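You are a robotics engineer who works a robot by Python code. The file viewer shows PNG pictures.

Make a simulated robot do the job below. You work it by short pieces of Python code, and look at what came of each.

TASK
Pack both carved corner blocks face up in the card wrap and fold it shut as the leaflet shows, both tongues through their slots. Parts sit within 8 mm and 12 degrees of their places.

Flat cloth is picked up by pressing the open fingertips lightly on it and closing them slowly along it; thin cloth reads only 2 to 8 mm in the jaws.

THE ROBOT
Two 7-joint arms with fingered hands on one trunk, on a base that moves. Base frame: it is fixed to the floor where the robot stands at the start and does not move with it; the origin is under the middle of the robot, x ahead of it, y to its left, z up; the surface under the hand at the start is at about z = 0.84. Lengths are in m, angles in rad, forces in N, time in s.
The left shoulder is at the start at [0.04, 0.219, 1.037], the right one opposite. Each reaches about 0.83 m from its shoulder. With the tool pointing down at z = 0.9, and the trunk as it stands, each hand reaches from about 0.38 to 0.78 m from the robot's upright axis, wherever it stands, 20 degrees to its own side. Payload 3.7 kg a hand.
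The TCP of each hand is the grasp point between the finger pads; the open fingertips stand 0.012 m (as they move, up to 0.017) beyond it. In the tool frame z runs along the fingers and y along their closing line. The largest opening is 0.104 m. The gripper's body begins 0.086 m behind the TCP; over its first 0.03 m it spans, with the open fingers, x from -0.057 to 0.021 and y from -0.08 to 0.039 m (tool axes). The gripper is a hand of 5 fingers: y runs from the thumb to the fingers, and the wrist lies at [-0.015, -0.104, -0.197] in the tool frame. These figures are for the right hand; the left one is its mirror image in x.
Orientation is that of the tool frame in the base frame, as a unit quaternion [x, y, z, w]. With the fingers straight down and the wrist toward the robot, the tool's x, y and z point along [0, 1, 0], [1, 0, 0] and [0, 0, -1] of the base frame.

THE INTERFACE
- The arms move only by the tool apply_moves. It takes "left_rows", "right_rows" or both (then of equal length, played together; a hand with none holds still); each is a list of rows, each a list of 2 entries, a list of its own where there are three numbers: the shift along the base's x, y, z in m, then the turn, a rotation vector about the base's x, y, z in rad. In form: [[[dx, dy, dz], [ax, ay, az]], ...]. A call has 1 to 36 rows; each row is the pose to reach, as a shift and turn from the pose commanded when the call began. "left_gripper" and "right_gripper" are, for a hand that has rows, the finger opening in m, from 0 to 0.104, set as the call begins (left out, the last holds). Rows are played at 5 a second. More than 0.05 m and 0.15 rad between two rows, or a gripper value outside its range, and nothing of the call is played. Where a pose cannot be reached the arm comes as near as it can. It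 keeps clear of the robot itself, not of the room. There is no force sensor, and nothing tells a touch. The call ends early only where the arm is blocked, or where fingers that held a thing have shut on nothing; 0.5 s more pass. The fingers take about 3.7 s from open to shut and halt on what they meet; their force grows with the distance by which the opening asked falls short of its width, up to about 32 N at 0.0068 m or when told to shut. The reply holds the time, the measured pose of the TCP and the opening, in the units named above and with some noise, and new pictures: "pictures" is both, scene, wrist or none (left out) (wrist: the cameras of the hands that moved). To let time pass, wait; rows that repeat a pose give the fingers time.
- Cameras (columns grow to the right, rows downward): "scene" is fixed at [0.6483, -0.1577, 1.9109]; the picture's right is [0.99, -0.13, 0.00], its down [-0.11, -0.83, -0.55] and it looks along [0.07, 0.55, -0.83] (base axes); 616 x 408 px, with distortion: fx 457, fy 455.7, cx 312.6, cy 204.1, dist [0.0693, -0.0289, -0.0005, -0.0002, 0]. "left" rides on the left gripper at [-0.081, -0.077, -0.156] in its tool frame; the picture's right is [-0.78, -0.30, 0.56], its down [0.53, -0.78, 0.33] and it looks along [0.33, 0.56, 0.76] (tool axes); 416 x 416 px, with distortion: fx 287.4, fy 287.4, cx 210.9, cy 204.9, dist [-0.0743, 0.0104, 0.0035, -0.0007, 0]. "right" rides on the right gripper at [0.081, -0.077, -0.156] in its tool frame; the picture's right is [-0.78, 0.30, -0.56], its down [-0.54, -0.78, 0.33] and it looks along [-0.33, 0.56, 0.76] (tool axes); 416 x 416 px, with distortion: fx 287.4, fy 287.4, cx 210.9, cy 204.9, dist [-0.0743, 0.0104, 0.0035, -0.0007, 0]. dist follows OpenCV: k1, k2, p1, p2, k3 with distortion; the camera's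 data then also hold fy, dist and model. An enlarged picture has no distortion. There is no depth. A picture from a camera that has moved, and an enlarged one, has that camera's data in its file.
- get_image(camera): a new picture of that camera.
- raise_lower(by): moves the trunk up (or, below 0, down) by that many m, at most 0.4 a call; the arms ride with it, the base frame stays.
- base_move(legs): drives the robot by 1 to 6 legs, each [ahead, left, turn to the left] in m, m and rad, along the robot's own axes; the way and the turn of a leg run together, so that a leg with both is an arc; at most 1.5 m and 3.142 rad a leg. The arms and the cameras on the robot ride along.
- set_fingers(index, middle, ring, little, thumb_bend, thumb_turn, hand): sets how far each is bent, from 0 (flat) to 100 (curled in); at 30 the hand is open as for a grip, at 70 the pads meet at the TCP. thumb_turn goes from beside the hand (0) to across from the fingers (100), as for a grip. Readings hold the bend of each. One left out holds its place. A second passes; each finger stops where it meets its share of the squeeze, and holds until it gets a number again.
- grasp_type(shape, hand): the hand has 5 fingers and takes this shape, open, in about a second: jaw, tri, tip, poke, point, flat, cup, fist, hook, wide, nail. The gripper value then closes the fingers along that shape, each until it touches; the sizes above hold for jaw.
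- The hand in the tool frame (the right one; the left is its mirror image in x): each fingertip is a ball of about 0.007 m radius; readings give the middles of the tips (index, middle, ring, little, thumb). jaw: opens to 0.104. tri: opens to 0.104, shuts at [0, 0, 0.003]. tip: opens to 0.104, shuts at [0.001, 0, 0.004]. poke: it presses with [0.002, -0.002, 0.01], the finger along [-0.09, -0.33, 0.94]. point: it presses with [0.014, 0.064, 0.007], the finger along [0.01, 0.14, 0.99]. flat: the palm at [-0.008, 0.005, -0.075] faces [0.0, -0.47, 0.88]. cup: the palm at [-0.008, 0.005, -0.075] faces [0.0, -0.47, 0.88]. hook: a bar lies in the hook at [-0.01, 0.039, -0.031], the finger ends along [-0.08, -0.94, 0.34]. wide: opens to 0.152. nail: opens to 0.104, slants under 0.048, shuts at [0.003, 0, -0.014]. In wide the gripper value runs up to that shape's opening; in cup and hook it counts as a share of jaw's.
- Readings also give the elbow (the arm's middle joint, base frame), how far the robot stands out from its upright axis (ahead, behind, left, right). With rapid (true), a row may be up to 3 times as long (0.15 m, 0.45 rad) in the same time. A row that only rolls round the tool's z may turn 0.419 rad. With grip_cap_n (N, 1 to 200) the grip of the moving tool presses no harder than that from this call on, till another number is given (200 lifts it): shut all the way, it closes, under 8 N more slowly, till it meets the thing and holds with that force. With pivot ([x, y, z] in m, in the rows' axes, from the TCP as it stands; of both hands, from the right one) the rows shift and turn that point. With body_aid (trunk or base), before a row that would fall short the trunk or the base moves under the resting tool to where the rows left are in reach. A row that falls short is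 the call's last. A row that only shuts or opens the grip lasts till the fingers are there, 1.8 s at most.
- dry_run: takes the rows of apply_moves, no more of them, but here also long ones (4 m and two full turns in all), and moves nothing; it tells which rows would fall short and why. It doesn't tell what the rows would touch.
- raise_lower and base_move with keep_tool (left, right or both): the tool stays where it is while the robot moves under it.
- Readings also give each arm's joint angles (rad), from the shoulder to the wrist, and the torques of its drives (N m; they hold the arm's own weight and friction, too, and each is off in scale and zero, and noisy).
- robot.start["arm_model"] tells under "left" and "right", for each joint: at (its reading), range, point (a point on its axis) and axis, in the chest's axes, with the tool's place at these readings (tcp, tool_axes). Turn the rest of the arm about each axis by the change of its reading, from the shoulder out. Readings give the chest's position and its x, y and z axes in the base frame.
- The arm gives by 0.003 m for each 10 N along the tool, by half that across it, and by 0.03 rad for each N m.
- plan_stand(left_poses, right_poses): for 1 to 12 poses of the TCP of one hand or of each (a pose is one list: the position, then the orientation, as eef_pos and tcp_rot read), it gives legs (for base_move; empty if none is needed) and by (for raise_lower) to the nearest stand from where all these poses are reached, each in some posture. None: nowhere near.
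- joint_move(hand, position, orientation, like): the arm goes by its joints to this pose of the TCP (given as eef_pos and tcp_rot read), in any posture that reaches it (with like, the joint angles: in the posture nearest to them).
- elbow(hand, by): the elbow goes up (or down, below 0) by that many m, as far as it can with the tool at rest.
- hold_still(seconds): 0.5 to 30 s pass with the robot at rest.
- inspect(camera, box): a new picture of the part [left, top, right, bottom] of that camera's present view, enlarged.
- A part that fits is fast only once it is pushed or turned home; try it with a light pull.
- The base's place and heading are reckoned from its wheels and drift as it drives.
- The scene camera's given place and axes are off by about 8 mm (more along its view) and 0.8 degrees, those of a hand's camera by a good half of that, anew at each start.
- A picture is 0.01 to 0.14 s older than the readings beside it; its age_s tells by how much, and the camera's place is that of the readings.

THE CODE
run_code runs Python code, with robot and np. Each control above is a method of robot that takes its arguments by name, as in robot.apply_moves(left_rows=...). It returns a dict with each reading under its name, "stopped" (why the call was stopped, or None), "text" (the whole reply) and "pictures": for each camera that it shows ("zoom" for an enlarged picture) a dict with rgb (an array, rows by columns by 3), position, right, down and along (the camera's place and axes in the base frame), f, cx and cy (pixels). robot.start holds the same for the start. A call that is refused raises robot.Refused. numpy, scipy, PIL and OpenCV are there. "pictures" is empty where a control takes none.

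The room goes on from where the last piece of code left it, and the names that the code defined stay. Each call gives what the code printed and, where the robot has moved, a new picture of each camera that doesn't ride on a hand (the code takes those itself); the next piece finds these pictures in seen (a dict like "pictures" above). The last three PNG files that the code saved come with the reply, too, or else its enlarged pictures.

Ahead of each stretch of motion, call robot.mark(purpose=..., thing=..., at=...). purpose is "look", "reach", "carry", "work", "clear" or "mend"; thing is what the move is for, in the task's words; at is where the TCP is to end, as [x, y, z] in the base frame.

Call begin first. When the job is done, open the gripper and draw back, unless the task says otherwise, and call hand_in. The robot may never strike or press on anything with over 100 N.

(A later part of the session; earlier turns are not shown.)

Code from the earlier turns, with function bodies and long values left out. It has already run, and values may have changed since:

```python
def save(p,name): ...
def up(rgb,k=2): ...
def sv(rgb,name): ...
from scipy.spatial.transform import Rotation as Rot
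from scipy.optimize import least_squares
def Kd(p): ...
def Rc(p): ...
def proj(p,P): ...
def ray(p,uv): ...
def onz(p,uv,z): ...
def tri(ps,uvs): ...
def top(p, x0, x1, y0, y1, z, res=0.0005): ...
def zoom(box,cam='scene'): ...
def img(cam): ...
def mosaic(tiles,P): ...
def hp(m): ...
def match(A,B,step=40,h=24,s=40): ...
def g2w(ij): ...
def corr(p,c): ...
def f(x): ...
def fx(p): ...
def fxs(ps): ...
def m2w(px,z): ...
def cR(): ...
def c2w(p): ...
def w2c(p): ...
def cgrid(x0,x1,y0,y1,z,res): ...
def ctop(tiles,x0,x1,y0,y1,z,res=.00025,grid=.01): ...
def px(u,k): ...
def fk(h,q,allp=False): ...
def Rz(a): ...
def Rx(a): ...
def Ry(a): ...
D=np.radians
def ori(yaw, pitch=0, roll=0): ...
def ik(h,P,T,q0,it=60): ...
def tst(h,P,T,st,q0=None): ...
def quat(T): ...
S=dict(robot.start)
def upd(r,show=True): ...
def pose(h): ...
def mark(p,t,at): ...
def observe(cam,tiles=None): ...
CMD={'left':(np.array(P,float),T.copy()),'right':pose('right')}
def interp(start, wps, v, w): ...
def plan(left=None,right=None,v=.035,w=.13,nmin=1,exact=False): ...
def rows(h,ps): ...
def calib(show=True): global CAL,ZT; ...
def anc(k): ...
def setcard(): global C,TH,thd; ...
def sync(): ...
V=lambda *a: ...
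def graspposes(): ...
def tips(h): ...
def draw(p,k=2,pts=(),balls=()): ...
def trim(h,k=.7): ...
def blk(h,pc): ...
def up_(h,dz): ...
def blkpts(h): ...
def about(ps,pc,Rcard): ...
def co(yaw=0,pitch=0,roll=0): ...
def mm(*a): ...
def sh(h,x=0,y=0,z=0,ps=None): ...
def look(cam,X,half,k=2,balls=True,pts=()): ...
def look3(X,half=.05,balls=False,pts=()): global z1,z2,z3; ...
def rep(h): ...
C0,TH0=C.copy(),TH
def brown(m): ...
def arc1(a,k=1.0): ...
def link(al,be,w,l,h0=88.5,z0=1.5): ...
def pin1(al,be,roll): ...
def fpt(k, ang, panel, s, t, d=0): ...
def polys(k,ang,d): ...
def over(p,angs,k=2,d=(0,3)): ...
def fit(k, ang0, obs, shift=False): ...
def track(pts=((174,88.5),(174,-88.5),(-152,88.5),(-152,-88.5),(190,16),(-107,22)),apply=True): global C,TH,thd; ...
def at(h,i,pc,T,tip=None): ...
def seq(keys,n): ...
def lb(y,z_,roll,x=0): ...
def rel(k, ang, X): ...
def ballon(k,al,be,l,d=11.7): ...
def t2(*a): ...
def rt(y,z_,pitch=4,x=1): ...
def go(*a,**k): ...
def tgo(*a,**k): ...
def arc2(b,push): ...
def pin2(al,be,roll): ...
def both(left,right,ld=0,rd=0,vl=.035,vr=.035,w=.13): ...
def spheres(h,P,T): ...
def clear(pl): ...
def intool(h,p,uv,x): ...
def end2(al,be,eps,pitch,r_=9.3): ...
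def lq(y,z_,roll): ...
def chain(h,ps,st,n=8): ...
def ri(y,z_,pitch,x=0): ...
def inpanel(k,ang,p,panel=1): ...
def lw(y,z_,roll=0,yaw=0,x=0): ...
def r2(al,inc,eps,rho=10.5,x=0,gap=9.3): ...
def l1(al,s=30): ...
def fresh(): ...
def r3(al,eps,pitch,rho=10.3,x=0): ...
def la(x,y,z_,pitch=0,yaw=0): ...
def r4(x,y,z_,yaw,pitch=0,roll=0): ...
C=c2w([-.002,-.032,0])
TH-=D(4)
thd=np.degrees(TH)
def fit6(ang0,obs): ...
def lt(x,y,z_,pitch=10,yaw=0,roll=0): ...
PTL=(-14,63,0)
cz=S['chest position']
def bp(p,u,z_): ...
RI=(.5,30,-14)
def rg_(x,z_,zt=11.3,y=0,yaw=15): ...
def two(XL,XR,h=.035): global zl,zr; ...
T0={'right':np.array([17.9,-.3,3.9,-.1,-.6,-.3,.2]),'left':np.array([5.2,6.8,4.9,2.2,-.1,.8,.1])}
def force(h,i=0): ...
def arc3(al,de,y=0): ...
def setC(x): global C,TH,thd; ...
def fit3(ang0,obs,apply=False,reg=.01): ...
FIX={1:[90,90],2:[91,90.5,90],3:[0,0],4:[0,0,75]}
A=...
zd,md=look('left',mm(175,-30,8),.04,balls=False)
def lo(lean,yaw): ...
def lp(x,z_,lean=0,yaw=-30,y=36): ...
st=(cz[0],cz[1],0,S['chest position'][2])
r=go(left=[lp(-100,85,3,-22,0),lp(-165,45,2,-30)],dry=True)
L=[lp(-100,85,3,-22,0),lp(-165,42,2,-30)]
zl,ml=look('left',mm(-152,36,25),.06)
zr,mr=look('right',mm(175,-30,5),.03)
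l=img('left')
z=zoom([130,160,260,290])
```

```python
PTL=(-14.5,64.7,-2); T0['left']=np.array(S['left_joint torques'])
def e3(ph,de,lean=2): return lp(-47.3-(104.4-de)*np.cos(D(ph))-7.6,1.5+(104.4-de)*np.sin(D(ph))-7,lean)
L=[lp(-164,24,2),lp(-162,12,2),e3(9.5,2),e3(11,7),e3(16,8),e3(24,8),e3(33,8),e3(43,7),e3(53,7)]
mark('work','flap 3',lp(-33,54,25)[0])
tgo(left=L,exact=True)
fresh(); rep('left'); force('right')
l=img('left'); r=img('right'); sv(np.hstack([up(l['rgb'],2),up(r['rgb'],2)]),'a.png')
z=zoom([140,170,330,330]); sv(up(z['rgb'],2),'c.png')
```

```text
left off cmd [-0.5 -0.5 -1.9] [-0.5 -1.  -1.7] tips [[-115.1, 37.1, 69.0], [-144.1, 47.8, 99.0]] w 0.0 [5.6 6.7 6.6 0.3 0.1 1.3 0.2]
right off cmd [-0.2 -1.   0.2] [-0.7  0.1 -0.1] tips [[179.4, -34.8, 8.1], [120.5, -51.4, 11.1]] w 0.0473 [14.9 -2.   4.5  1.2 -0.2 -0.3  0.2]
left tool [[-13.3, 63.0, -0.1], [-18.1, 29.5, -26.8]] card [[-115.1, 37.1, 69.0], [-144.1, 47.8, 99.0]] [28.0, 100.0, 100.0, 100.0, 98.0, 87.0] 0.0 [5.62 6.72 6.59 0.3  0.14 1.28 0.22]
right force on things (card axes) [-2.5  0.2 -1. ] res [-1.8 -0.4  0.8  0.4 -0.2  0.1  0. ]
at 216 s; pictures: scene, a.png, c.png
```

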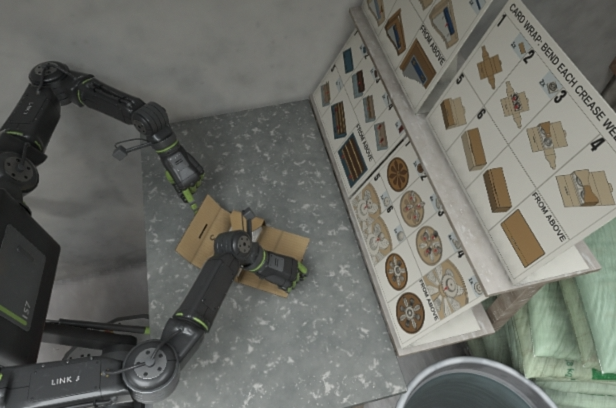

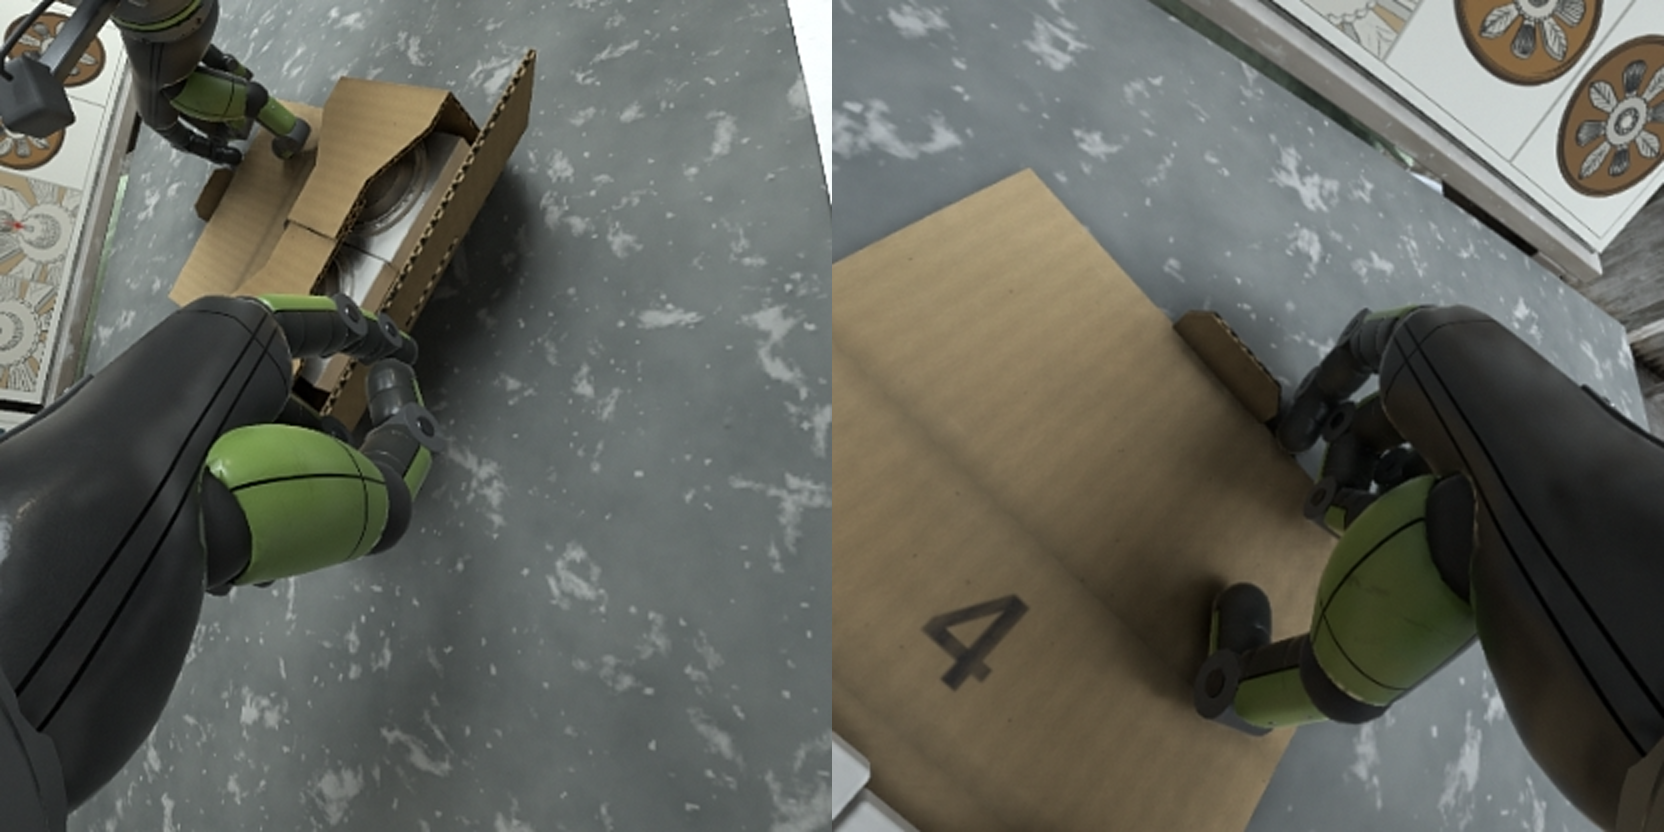

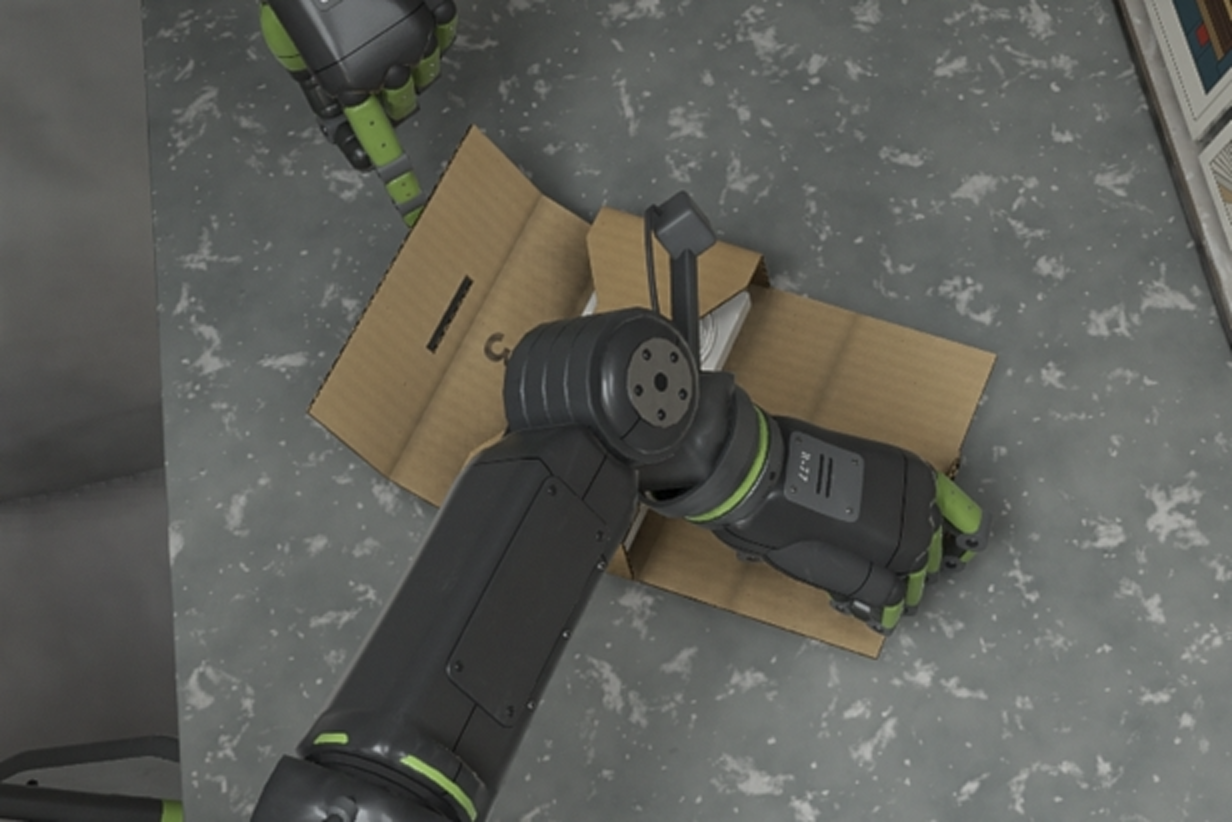

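```python
A=fit3({3:[38,25]},[(l,(530,49),3,1,60.5,-88.5,0),(z,(309,412),3,1,60.5,-88.5,0),(z,(474,124),3,1,60.5,88.5,0),(z,(541,194),3,1,0,88.5,0),(z,(389,478),3,1,0,-88.5,0),(l,(528,124),3,1,0,-88.5,3),
 (z,(997,355),4,1,78.2,88.5,0),(z,(877,657),4,1,78.2,-88.5,0),(r,(1031-832,167),4,1,78.2,88.5,0),(l,(171,298),4,1,78.2,88.5,0),(l,(448,90),2,1,-1,-45.3,3),(l,(341,78),2,1,-1,45.3,3)],True)
print(fpt(3,A[3],1,60.5,0,3),inpanel(3,A[3],w2c(tips('left')[0])*1000)); force('left'); print(np.round(w2c(tips('left'))*1000))
```

```text
{3: array([37.4, 22.6])} base [ 4.1  0.8 -1.1] res [-0.2 -0.5 -0.1  0.4 -0.5  0.3  1.4  0.7  0.7  0.9 -0.2  1.2 -0.7 -0.6 -0.7  0.2 -0.4 -0.9 -1.7 -0.6  2.   1.4  0.4 -0.8]
off start [16.8 17.4  0. ] thd -25.9
[-113.9622    0.       79.9905] [53.9 34.  13.5]
left force on things (card axes) [ 2.8 -0.2  1. ] res [ 0.5 -0.4 -0.   0.1 -0.  -0.  -0. ]
[[-120.   34.   69.]
 [-165.   83.  135.]
 [-159.   99.  140.]
 [-153.  108.  144.]
 [-149.   44.   99.]]
at 216 s; pictures: none, as the robot has not moved
```

```python
def f3(al,be,s,d,lean,dx=0,dz=0):
    p=fpt(3,[al,be],1,s,0,d); return lp(p[0]+dx,p[2]+dz,lean,y=35)
L=[f3(50,24,53,13,2,1,3),f3(63,25,53,13,2,1,3),f3(77,26,53,13,3,1,3),f3(89,28,51,13,5,1.5,3),f3(90,38,38,13,8,2,2),f3(90,50,27,12.8,11,2,0),f3(90,60,20,12.5,13,1,-1.5)]
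tgo(left=L,exact=True)
fresh(); rep('left'); force('right'); force('left')
def lk():
    global l,r,z
    l,m1=look('left',mm(-30,-15,45),.095); r=img('right'); sv(np.hstack([m1,up(r['rgb'],2)]),'a.png')
    z=zoom([160,175,320,320]); sv(up(z['rgb'],2),'c.png')
lk()
```

```text
err left [ 2.5 -0.4  3.2] 0.023
left off cmd [2.4 0.7 3.2] [ 3.5 -0.7  2.1] tips [[-27.7, 35.7, 68.1], [-66.9, 48.0, 89.2]] w 0.0 [ 4.4  6.9  3.9  1.3 -0.1  0.   0.1]
right off cmd [ 0.3 -1.3 -0. ] [-0.5 -0.1 -0.2] tips [[176.4, -32.6, 8.0], [117.7, -50.2, 11.0]] w 0.047 [14.9 -3.1  4.5  1.3  0.1 -0.2  0.1]
left tool [[-12.0, 67.8, -1.7], [-18.1, 29.5, -26.8]] card [[-27.7, 35.7, 68.1], [-66.9, 48.0, 89.2]] [25.0, 100.0, 100.0, 100.0, 98.0, 87.0] 0.0 [ 4.41  6.89  3.91  1.32 -0.11  0.05  0.12]
right force on things (card axes) [-4.4 -0.7 -0.3] res [-1.6 -0.9  0.7 -0.  -0.2  0.1 -0.1]
left force on things (card axes) [ 1.  -0.9 -3.6] res [ 1.6 -0.3 -0.4  0.9 -0.2 -0.1  0. ]
at 218 s; pictures: scene, a.png, c.png
```

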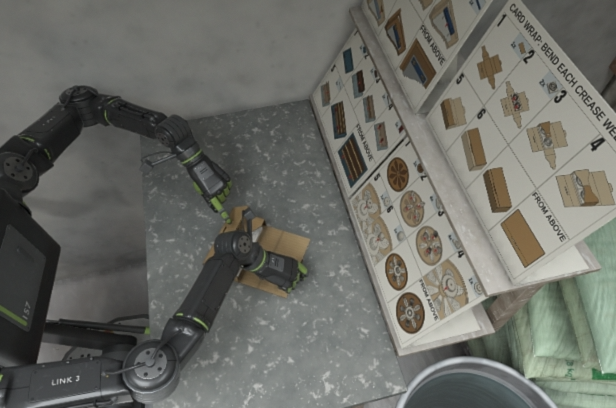

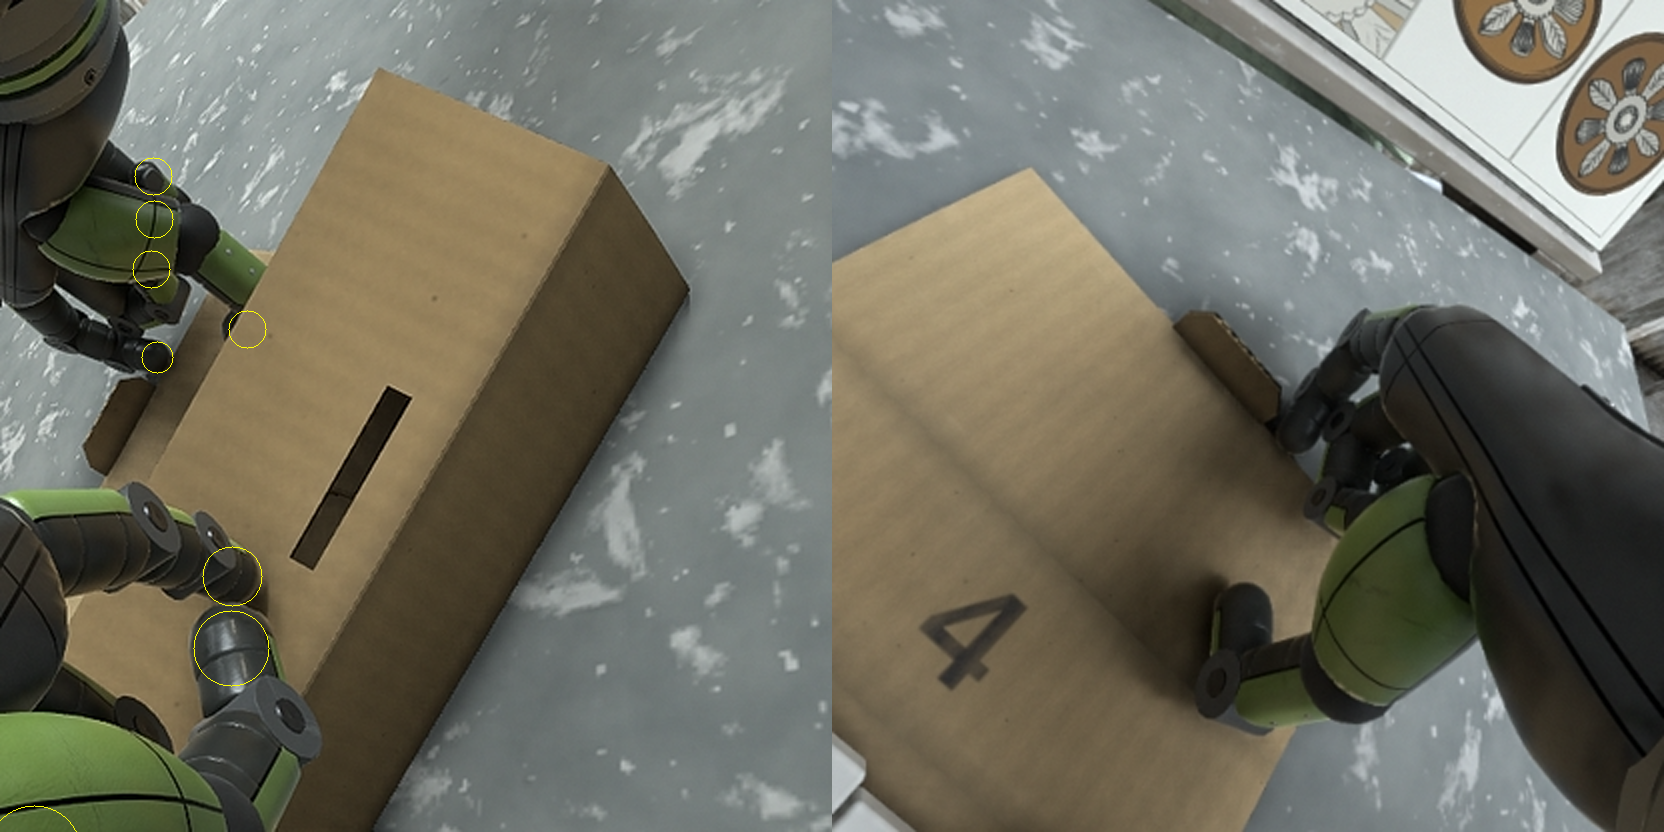

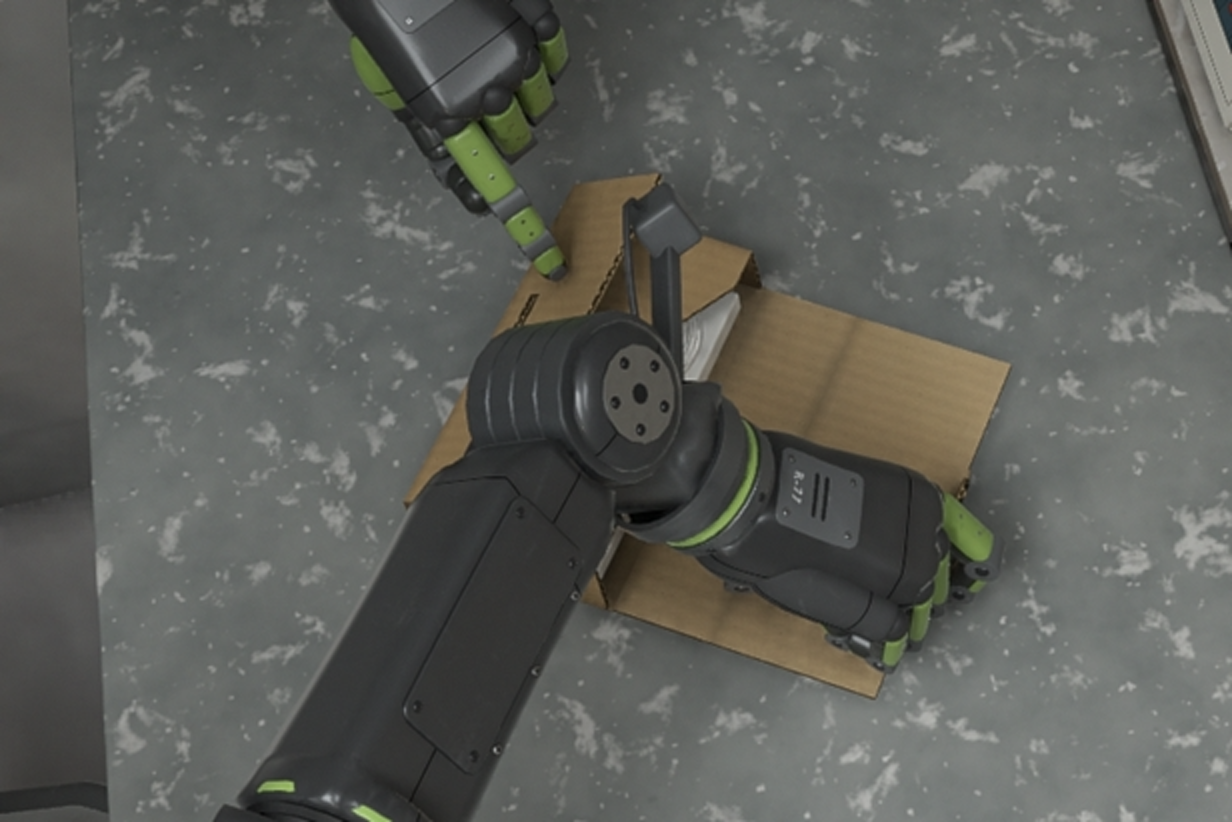

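```python
A=fit3({3:[90,60]},[(l,(380,68),3,1,60.5,-88.5,3),(l,(606,161),3,1,0,-88.5,3),(l,(689,291),3,0,0,-88.5,3),(l,(388,386),3,1,19.5,-22.7,3),(l,(412,398),3,1,12.5,-22.7,3),(l,(289,557),3,1,19.5,22.7,3),(l,(312,571),3,1,12.5,22.7,3),(z,(657,173),3,1,60.5,88.5,3),(z,(576,183),3,1,0,88.5,3),
 (z,(1011,366),4,1,78.2,88.5,0),(z,(877,698),4,1,78.2,-88.5,0),(r,(1031-832,167),4,1,78.2,88.5,0)],True)
print(inpanel(3,A[3],w2c(tips('left')[0])*1000), np.round(w2c(CMD['left'][0]+CMD['left'][1]@V(*PTL)/1000)*1000,1))
```

```text
{3: array([91.3, 53.5])} base [ 1.4  1.8 -0.7] res [-0.3 -0.8  1.1  0.5  1.1 -0.7 -0.4 -0.1  0.1  0.2 -0.2 -0.2  0.3 -0.2  1.5 -0.5 -0.7  0.2  0.7 -1.1 -0.6 -0.3  0.9 -1.5]
off start [18.8 18.5  0. ] thd -26.6
[26.6 33.5 10.1] [-36.2  32.7  63.7]
at 218 s; pictures: none, as the robot has not moved
```

```python
tgo(left=[lp(-35.5,59,14,y=33.5),lp(-36,54,15,y=34),lp(-37,50,16,y=34.5)],exact=True)
fresh(); rep('left'); force('right'); lk()
```

```text
err left [ 2.2 -1.8  5.1] 0.028
left off cmd [ 2.8 -0.7  5.1] [ 5.  -0.9  4.6] tips [[-30.6, 33.3, 56.7], [-69.6, 46.7, 75.9]] w 0.0 [ 2.8  7.5  2.3  0.5 -0.4 -0.7 -0.1]
right off cmd [ 3.1 -0.9  1.3] [-0.3 -0.1 -0. ] tips [[176.9, -33.0, 7.6], [118.5, -50.4, 11.8]] w 0.0465 [14.8 -3.1  4.6  1.6  0.1 -0.2  0. ]
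left tool [[-13.9, 67.2, -1.7], [-18.1, 29.5, -26.8]] card [[-30.6, 33.3, 56.7], [-69.6, 46.7, 75.9]] [25.0, 100.0, 100.0, 100.0, 98.0, 87.0] 0.0 [ 2.8   7.49  2.26  0.54 -0.44 -0.73 -0.12]
right force on things (card axes) [-5.  -1.3  0. ] res [-1.7 -0.8  0.7  0.1 -0.2  0.1 -0.1]
at 219 s; pictures: scene, a.png, c.png
```

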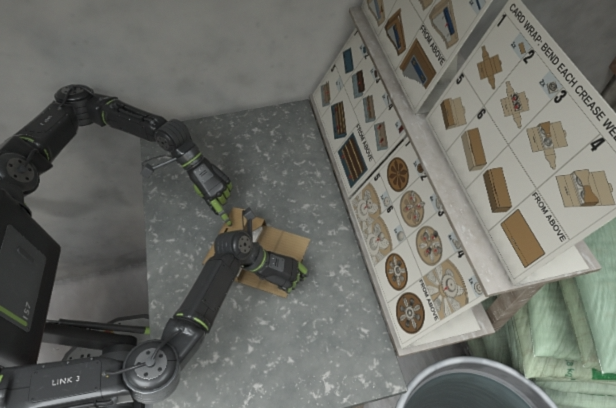

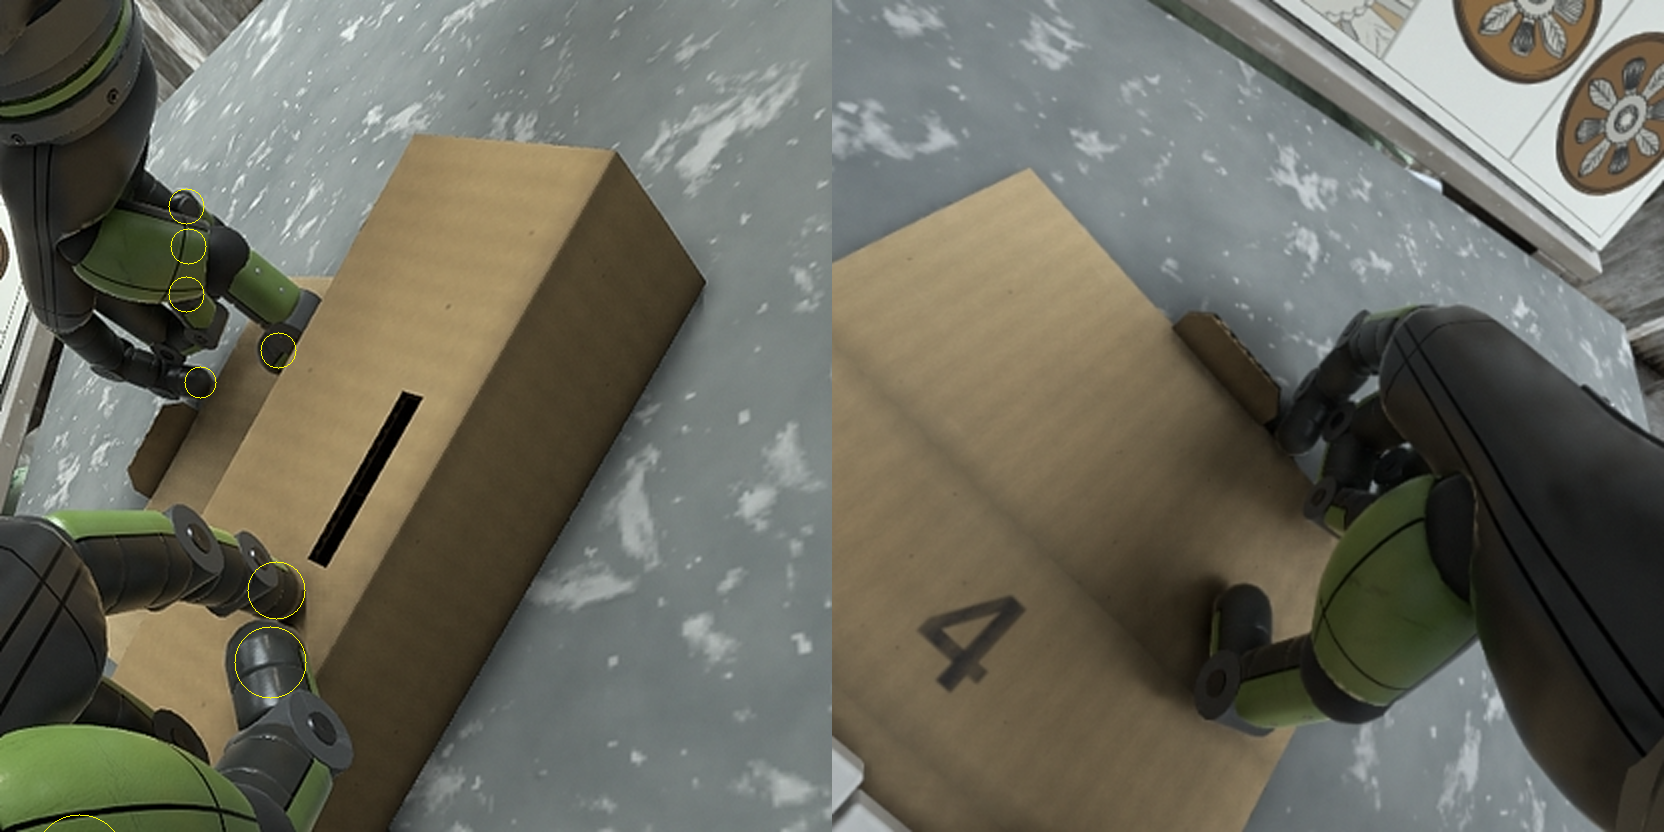

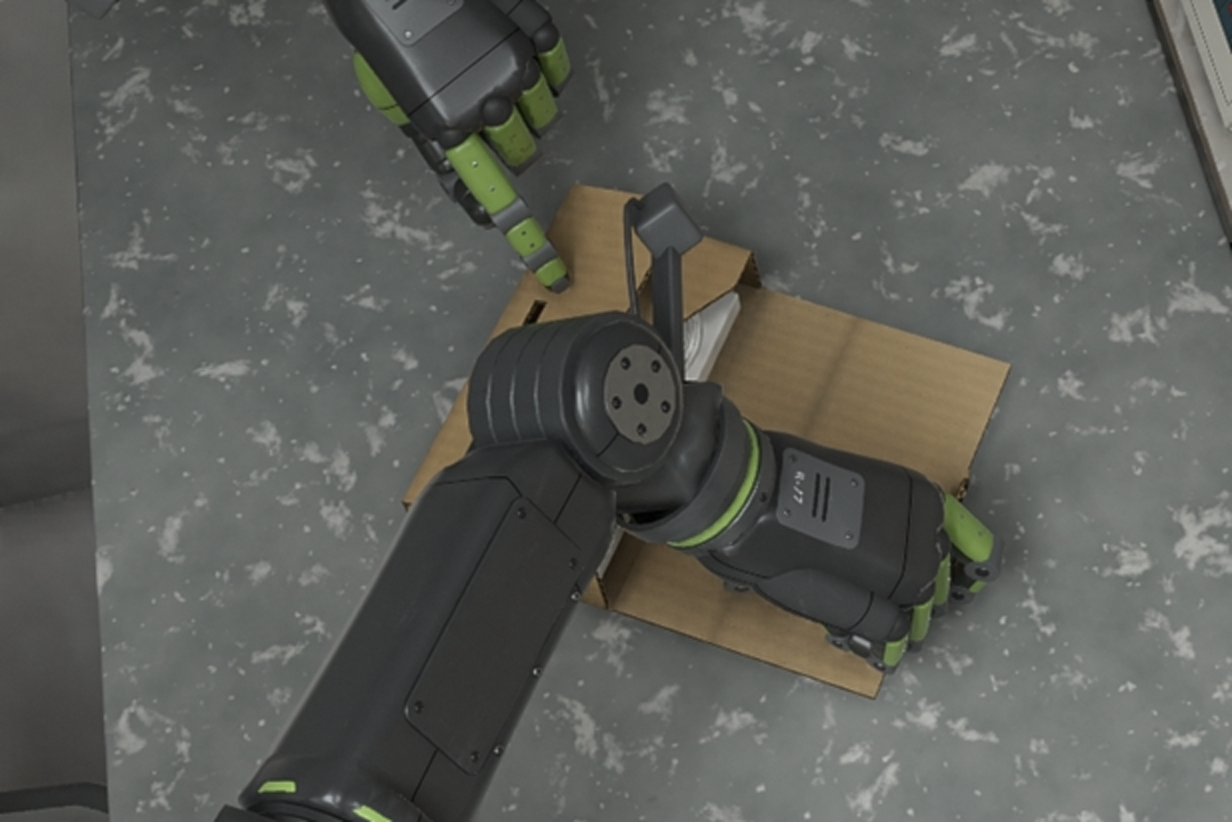

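```python
A=fit3({3:[90,80]},[(l,(413,135),3,1,60.5,-88.5,3),(l,(613,149),3,1,-.5,-88.5,3),(l,(706,283),3,0,0,-88.5,3),(l,(402,390),3,1,19.5,-22.7,3),(l,(423,396),3,1,12.5,-22.7,3),(l,(307,558),3,1,19.5,22.7,3),(l,(327,568),3,1,12.5,22.7,3),(z,(575,184),3,1,0,88.5,3),
 (z,(1011,366),4,1,78.2,88.5,0),(z,(877,698),4,1,78.2,-88.5,0),(r,(1031-832,167),4,1,78.2,88.5,0)],False)
print(inpanel(3,A[3],w2c(tips('left')[0])*1000), np.round(w2c(CMD['right'][0]+CMD['right'][1]@V(*RI)/1000)*1000,1))
zr,mr=look('right',mm(175,-30,5),.03); zd,md=look('left',mm(175,-30,8),.04,balls=False); sv(np.hstack([md,mr]),'b.png')
print(np.round(Rot.from_matrix(co(15,0).T@CMD['right'][1]).as_rotvec(degrees=True),1))
```

```text
{3: array([91.6, 75.2])} base [ 0.  -0.3  0. ] res [ 0.3 -0.2  0.4  0.   0.8 -0.8 -0.2  0.3 -0.1  0.4  0.  -0.3 -0.1 -0.4  0.2  0.   0.6 -1.  -0.6 -0.2  0.7 -1.2]
[17.6 33.3  8.7] [175.2 -32.7   7.8]
[ 2.1 -0.  -1.8]
at 219 s; pictures: b.png
```

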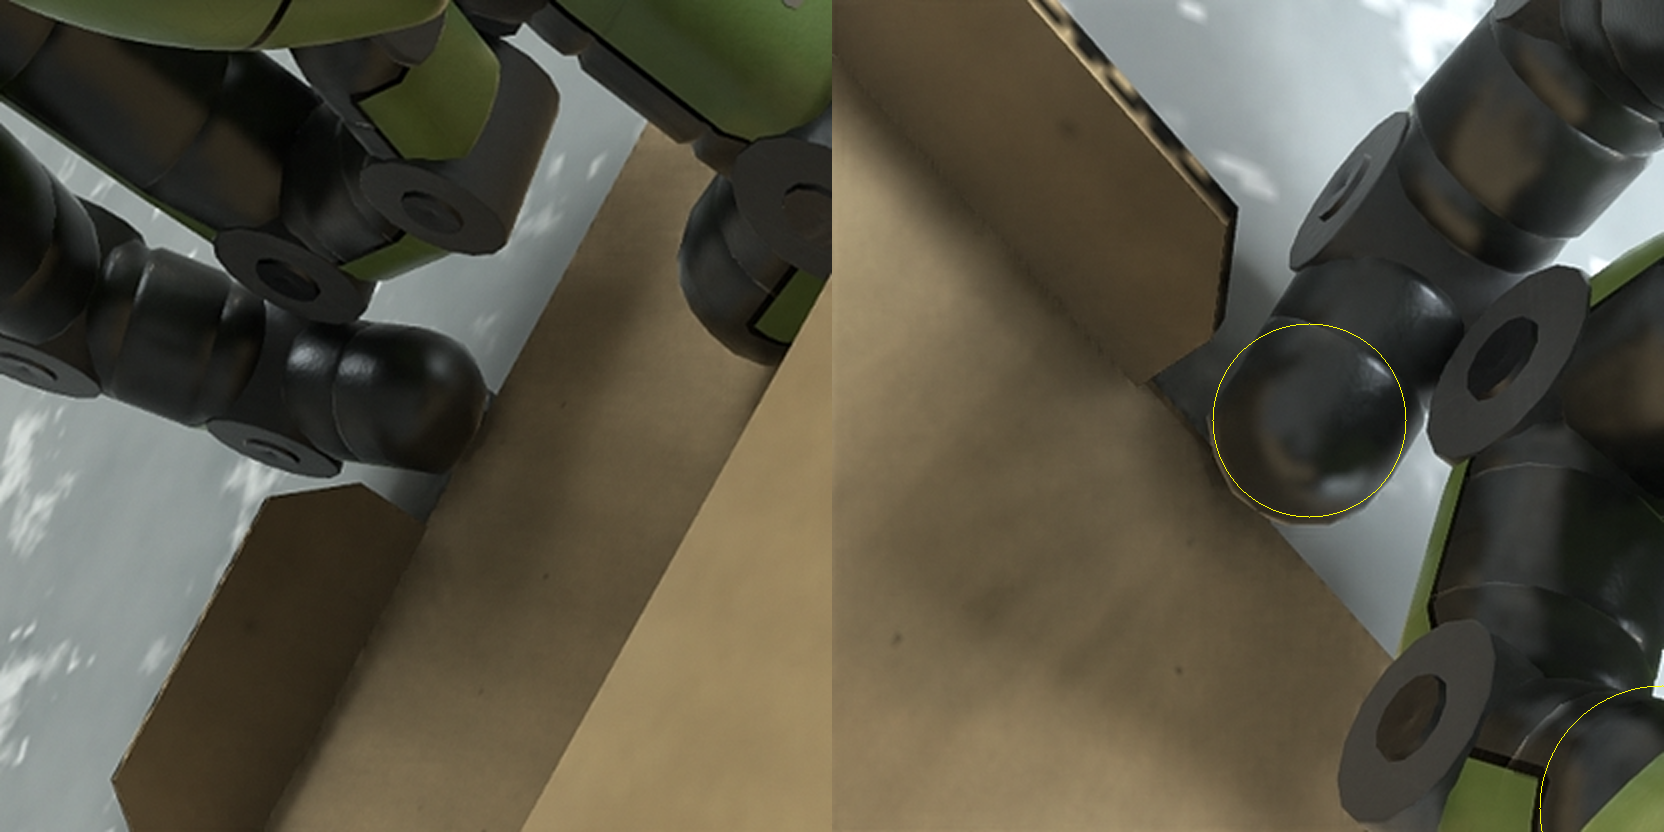

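```python
def arc4(ph,de,y=-33.5,yaw=16.8):
    return r4(47.7+(126.4-de)*np.cos(D(ph))+3.6,y,1.5+(126.4-de)*np.sin(D(ph))+7,yaw,-2.5)
R=[arc4(0,6),arc4(2,7),arc4(7,7.5),arc4(14,8.3),arc4(21,9.5),arc4(28,11),arc4(33,12),arc4(33,3),arc4(29,-8,-37,20),r4(181,-42,55,26,-3),r4(184,-45,38,32,-3)]
L=[lp(-37,48.5,16,y=34.5),lp(-37,47.3,16,y=34.5)]; L+=[L[-1]]*(len(R)-2)
print(chain('right',R[::2],st))
mark('work','flap 4',r4(-15,-45,58,78)[0])
tgo(left=L,right=R,exact=True)
fresh(); rep('left'); rep('right')
def lk(X=(-30,-15,45),h=.095):
    global l,r,z
    l,m1=look('left',mm(*X),h,balls=False); r=img('right'); sv(np.hstack([m1,up(r['rgb'],2)]),'a.png')
    z=zoom([160,175,320,320]); sv(up(z['rgb'],2),'c.png')
lk((10,-15,45),.12)
```

```text
['e0 q4=1.12 min(q2)0.39 el[0.39 0.08 1.07]', 'e0 q4=1.15 min(q2)0.40 el[0.39 0.08 1.08]', 'e0 q4=1.20 min(q2)0.40 el[0.39 0.08 1.09]', 'e0 q4=1.25 min(q2)0.40 el[0.39 0.08 1.1 ]', 'e0 q4=1.23 min(q2)0.44 el[0.39 0.07 1.11]', 'e0 q4=1.25 min(q2)0.54 el[0.39 0.04 1.09]']
  err left [ 2.3 -2.8  6.7] 0.03
left off cmd [ 3.3 -1.5  6.7] [ 5.1 -1.8  4.7] tips [[-34.6, 35.0, 53.1], [-69.5, 45.9, 74.2]] w 0.0958 [ 3.4  7.4  2.7 -0.4 -0.8 -0.5 -0.1]
right off cmd [-1.2 -1.  -0.3] [-1.3  0.  -0.3] tips [[182.8, -45.0, 37.0], [131.4, -77.5, 41.9]] w 0.0466 [17.4 -0.2  6.   0.6 -0.5 -0.4  0.2]
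left tool [[-13.7, 62.1, -0.3], [-18.1, 29.5, -26.8]] card [[-34.6, 35.0, 53.1], [-69.5, 45.9, 74.2]] [29.0, 100.0, 100.0, 100.0, 98.0, 87.0] 0.0958 [ 3.4   7.38  2.69 -0.35 -0.76 -0.51 -0.07]
right tool [[0.7, 30.3, -13.4], [0.7, -30.7, -15.0]] card [[182.8, -45.0, 37.0], [131.4, -77.5, 41.9]] [61.0, 93.0, 95.0, 96.0, 39.0, 100.0] 0.0466 [17.35 -0.23  5.98  0.58 -0.52 -0.42  0.16]
at 222 s; pictures: scene, a.png, c.png
```

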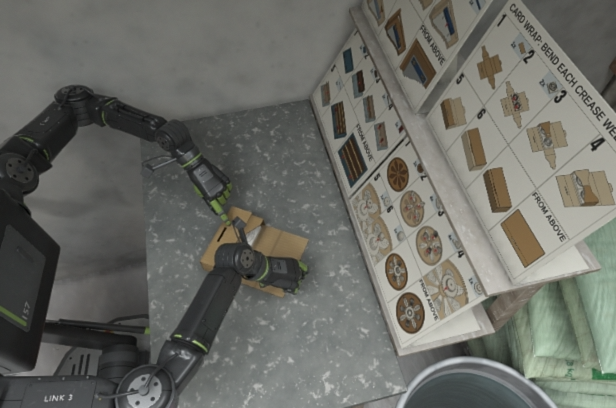

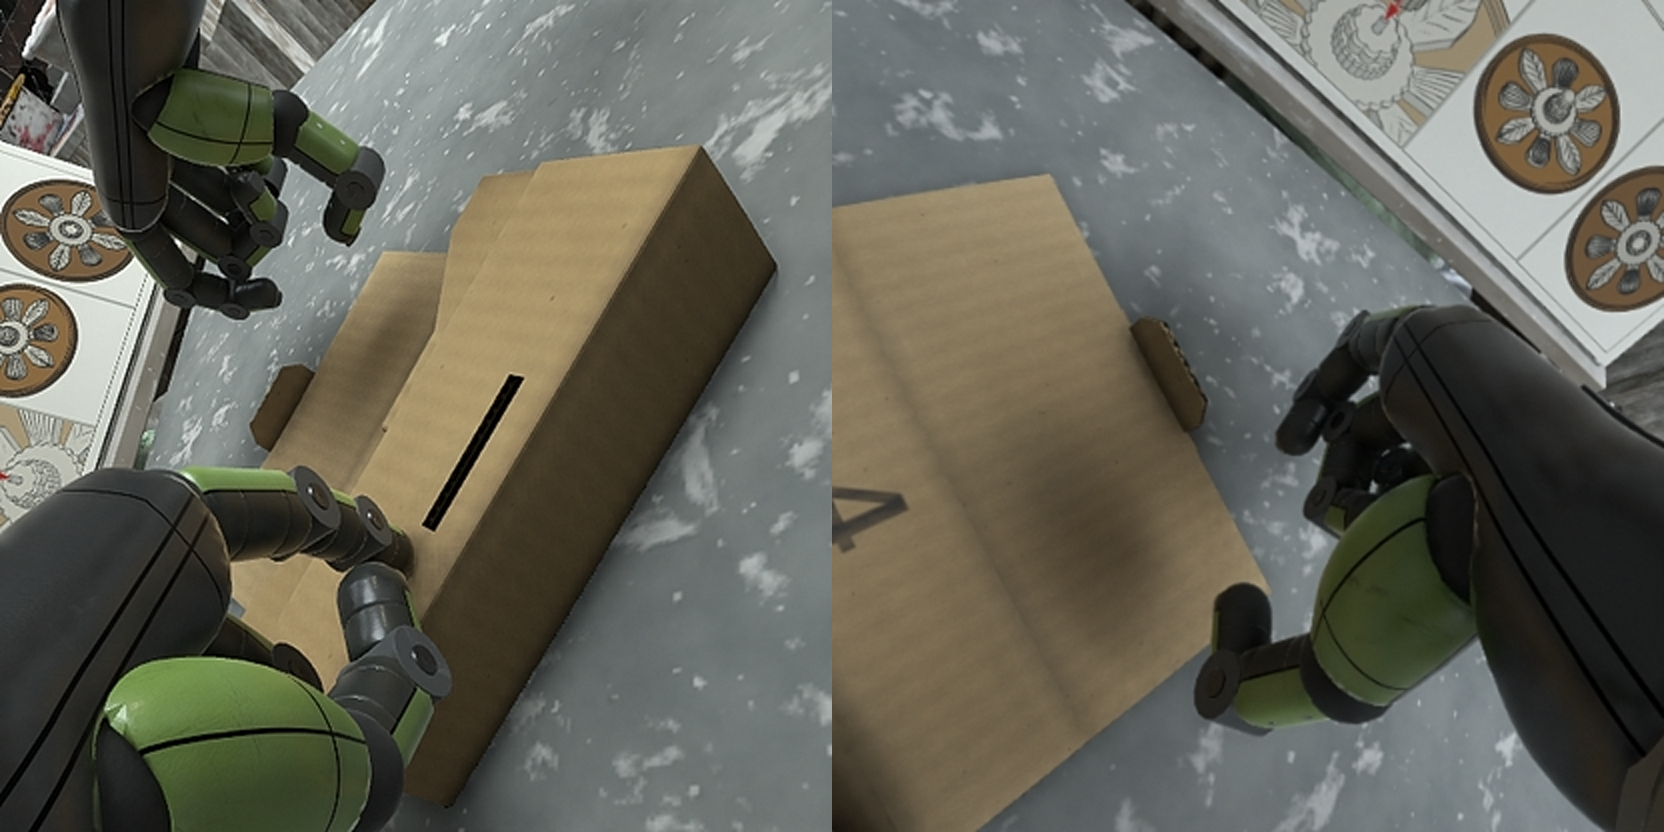

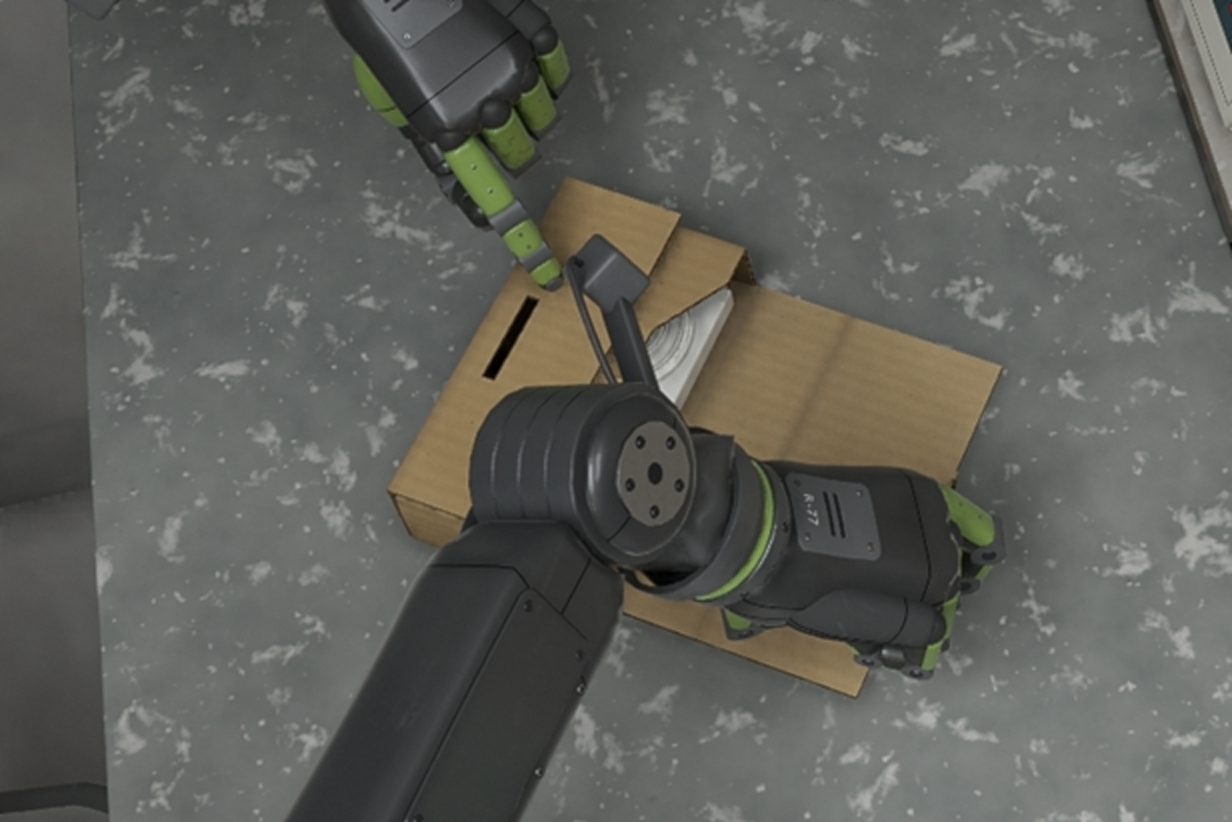

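```python
A=fit3({3:[90,88],4:[1,1,75]},[(l,(542,163),3,1,60.5,-88.5,3),(l,(699,144),3,1,-.5,-88.5,3),(l,(777,266),3,0,0,-88.5,3),(l,(510,375),3,1,19.5,-22.7,3),(l,(523,377),3,1,12.5,-22.7,3),(l,(422,525),3,1,19.5,22.7,3),(l,(435,531),3,1,12.5,22.7,3),(z,(567,177),3,1,-.5,88.5,3),(z,(681,213),3,1,60.5,88.5,3),(z,(388,490),3,1,-.5,-88.5,3),
 (z,(1003,367),4,1,78.2,88.5,0),(z,(857,697),4,1,78.2,-88.5,0),(r,(1051-832,173),4,1,78.2,88.5,0),(l,(384,252),4,1,78.2,-88.5,0),(l,(249,424),4,2,15.2,16.2,0),(l,(281,369),4,2,15.2,-16.2,0)],True)
print(inpanel(3,A[3],w2c(tips('left')[0])*1000), fpt(4,A[4],1,78.2,0,3))
print(t2((z,(857,697)),(l,(384,252))),t2((z,(1003,367)),(r,(1051-832,173))))
T0['left']=np.array([5.9,7.0,5.3,1.6,.1,.9,.2]); force('left')
zr,mr=look('right',mm(175,-10,5),.04); sv(mr,'b.png')
```

```text
{3: array([86.8, 92.9]), 4: array([-10.4,  17.1,  51.4])} base [-3.7  1.2 -1.3] res [-0.3 -0.6  0.7 -0.1  0.  -0.2 -0.2  0.1  0.7  0.5 -0.1 -0.   0.1  0.3  0.  -0.2  0.9  0.6 -0.1  0.   0.4 -0.5  0.4 -0.  -0.3 -0.6 -0.1 -0.7  0.3
  1.1  0.8 -0.8]
off start [16.  21.2  0. ] thd -27.9
[18.2 33.2  8.8] [172.9491   0.       0.4329]
(array([172.2, -88.3,   3.1]), array([0.3, 0.3])) (array([172.5,  87.7,   3.7]), array([0., 0.]))
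left force on things (card axes) [-0.7  2.  -7.2] res [ 0.5 -0.6  0.1 -0.2  0.  -0.  -0.1]
at 222 s; pictures: b.png
```

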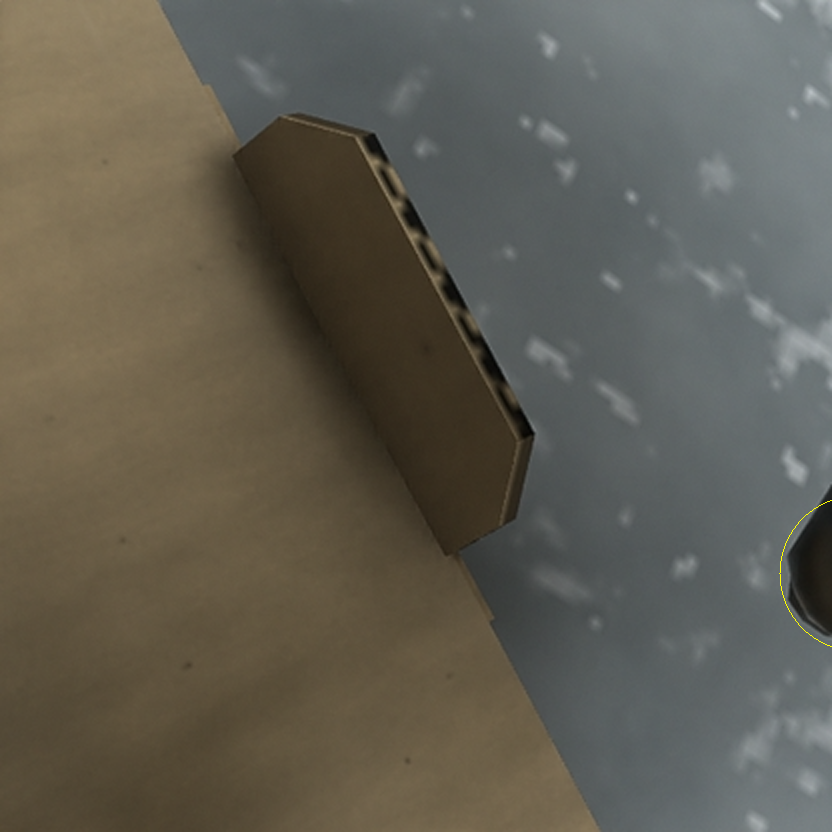

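```python
print(t2((zr,(358,140)),(l,(249,424))),t2((zr,(518,441)),(l,(281,369))),t2((zr,(233,156)),(l,(271,453))))
def arcb(ph,x0,y=-8,yaw=22,z0=9.3):
    o=Rz(D(ph))[:2,:2]@V(x0-46.5,z0-1.5); return r4(46.5+o[0],y,1.5+o[1],yaw,-8)
R=[r4(190,-26,24,27,-6),r4(189,-11,12,23,-8),arcb(0,184),arcb(0,177.5),arcb(3,177),arcb(9,176.5),arcb(16,176),arcb(22,175)]
print(chain('right',R[::2],st))
mark('mend','flap 4',R[-1][0])
tgo(right=R,exact=True)
fresh(); rep('left'); rep('right'); force('right')
lk((60,-15,35),.12)
```

```text
(array([175.1,  15.1,  18.3]), array([0.6, 0.6])) (array([175.7, -15.8,  17.5]), array([1.2, 1.2])) (array([171.9,  21.6,   2.8]), array([0.5, 0.5]))
['e0 q4=1.07 min(q2)0.42 el[0.39 0.07 1.09]', 'e0 q4=0.88 min(q2)0.30 el[0.39 0.11 1.08]', 'e0 q4=0.92 min(q2)0.30 el[0.39 0.11 1.08]', 'e0 q4=0.98 min(q2)0.32 el[0.39 0.11 1.1 ]']
left off cmd [ 3.6 -0.5  5.6] [ 4.5 -0.7  5.9] tips [[-31.5, 33.8, 53.7], [-66.9, 44.2, 74.2]] w 0.0958 [ 2.8  7.5  2.8  0.1 -0.6 -0.4 -0. ]
right off cmd [ 1.6 -1.6  2.1] [ 0.3 -0.3 -0.3] tips [[165.2, -8.1, 58.1], [107.9, -31.3, 67.1]] w 0.0471 [16.4 -2.8  5.2  2.2  0.5 -0.2  0. ]
left tool [[-13.8, 62.5, -0.9], [-18.1, 29.5, -26.8]] card [[-31.5, 33.8, 53.7], [-66.9, 44.2, 74.2]] [29.0, 100.0, 100.0, 100.0, 98.0, 87.0] 0.0958 [ 2.83  7.48  2.79  0.1  -0.63 -0.45 -0.03]
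right tool [[0.6, 31.7, -14.5], [0.7, -30.7, -15.0]] card [[165.2, -8.1, 58.1], [107.9, -31.3, 67.1]] [58.0, 93.0, 95.0, 96.0, 39.0, 100.0] 0.0471 [16.42 -2.83  5.24  2.18  0.47 -0.19  0.02]
right force on things (card axes) [-6.5 -1.6  1.7] res [-0.9  0.4  0.8  0.2 -0.1  0.  -0.1]
at 224 s; pictures: scene, a.png, c.png
```

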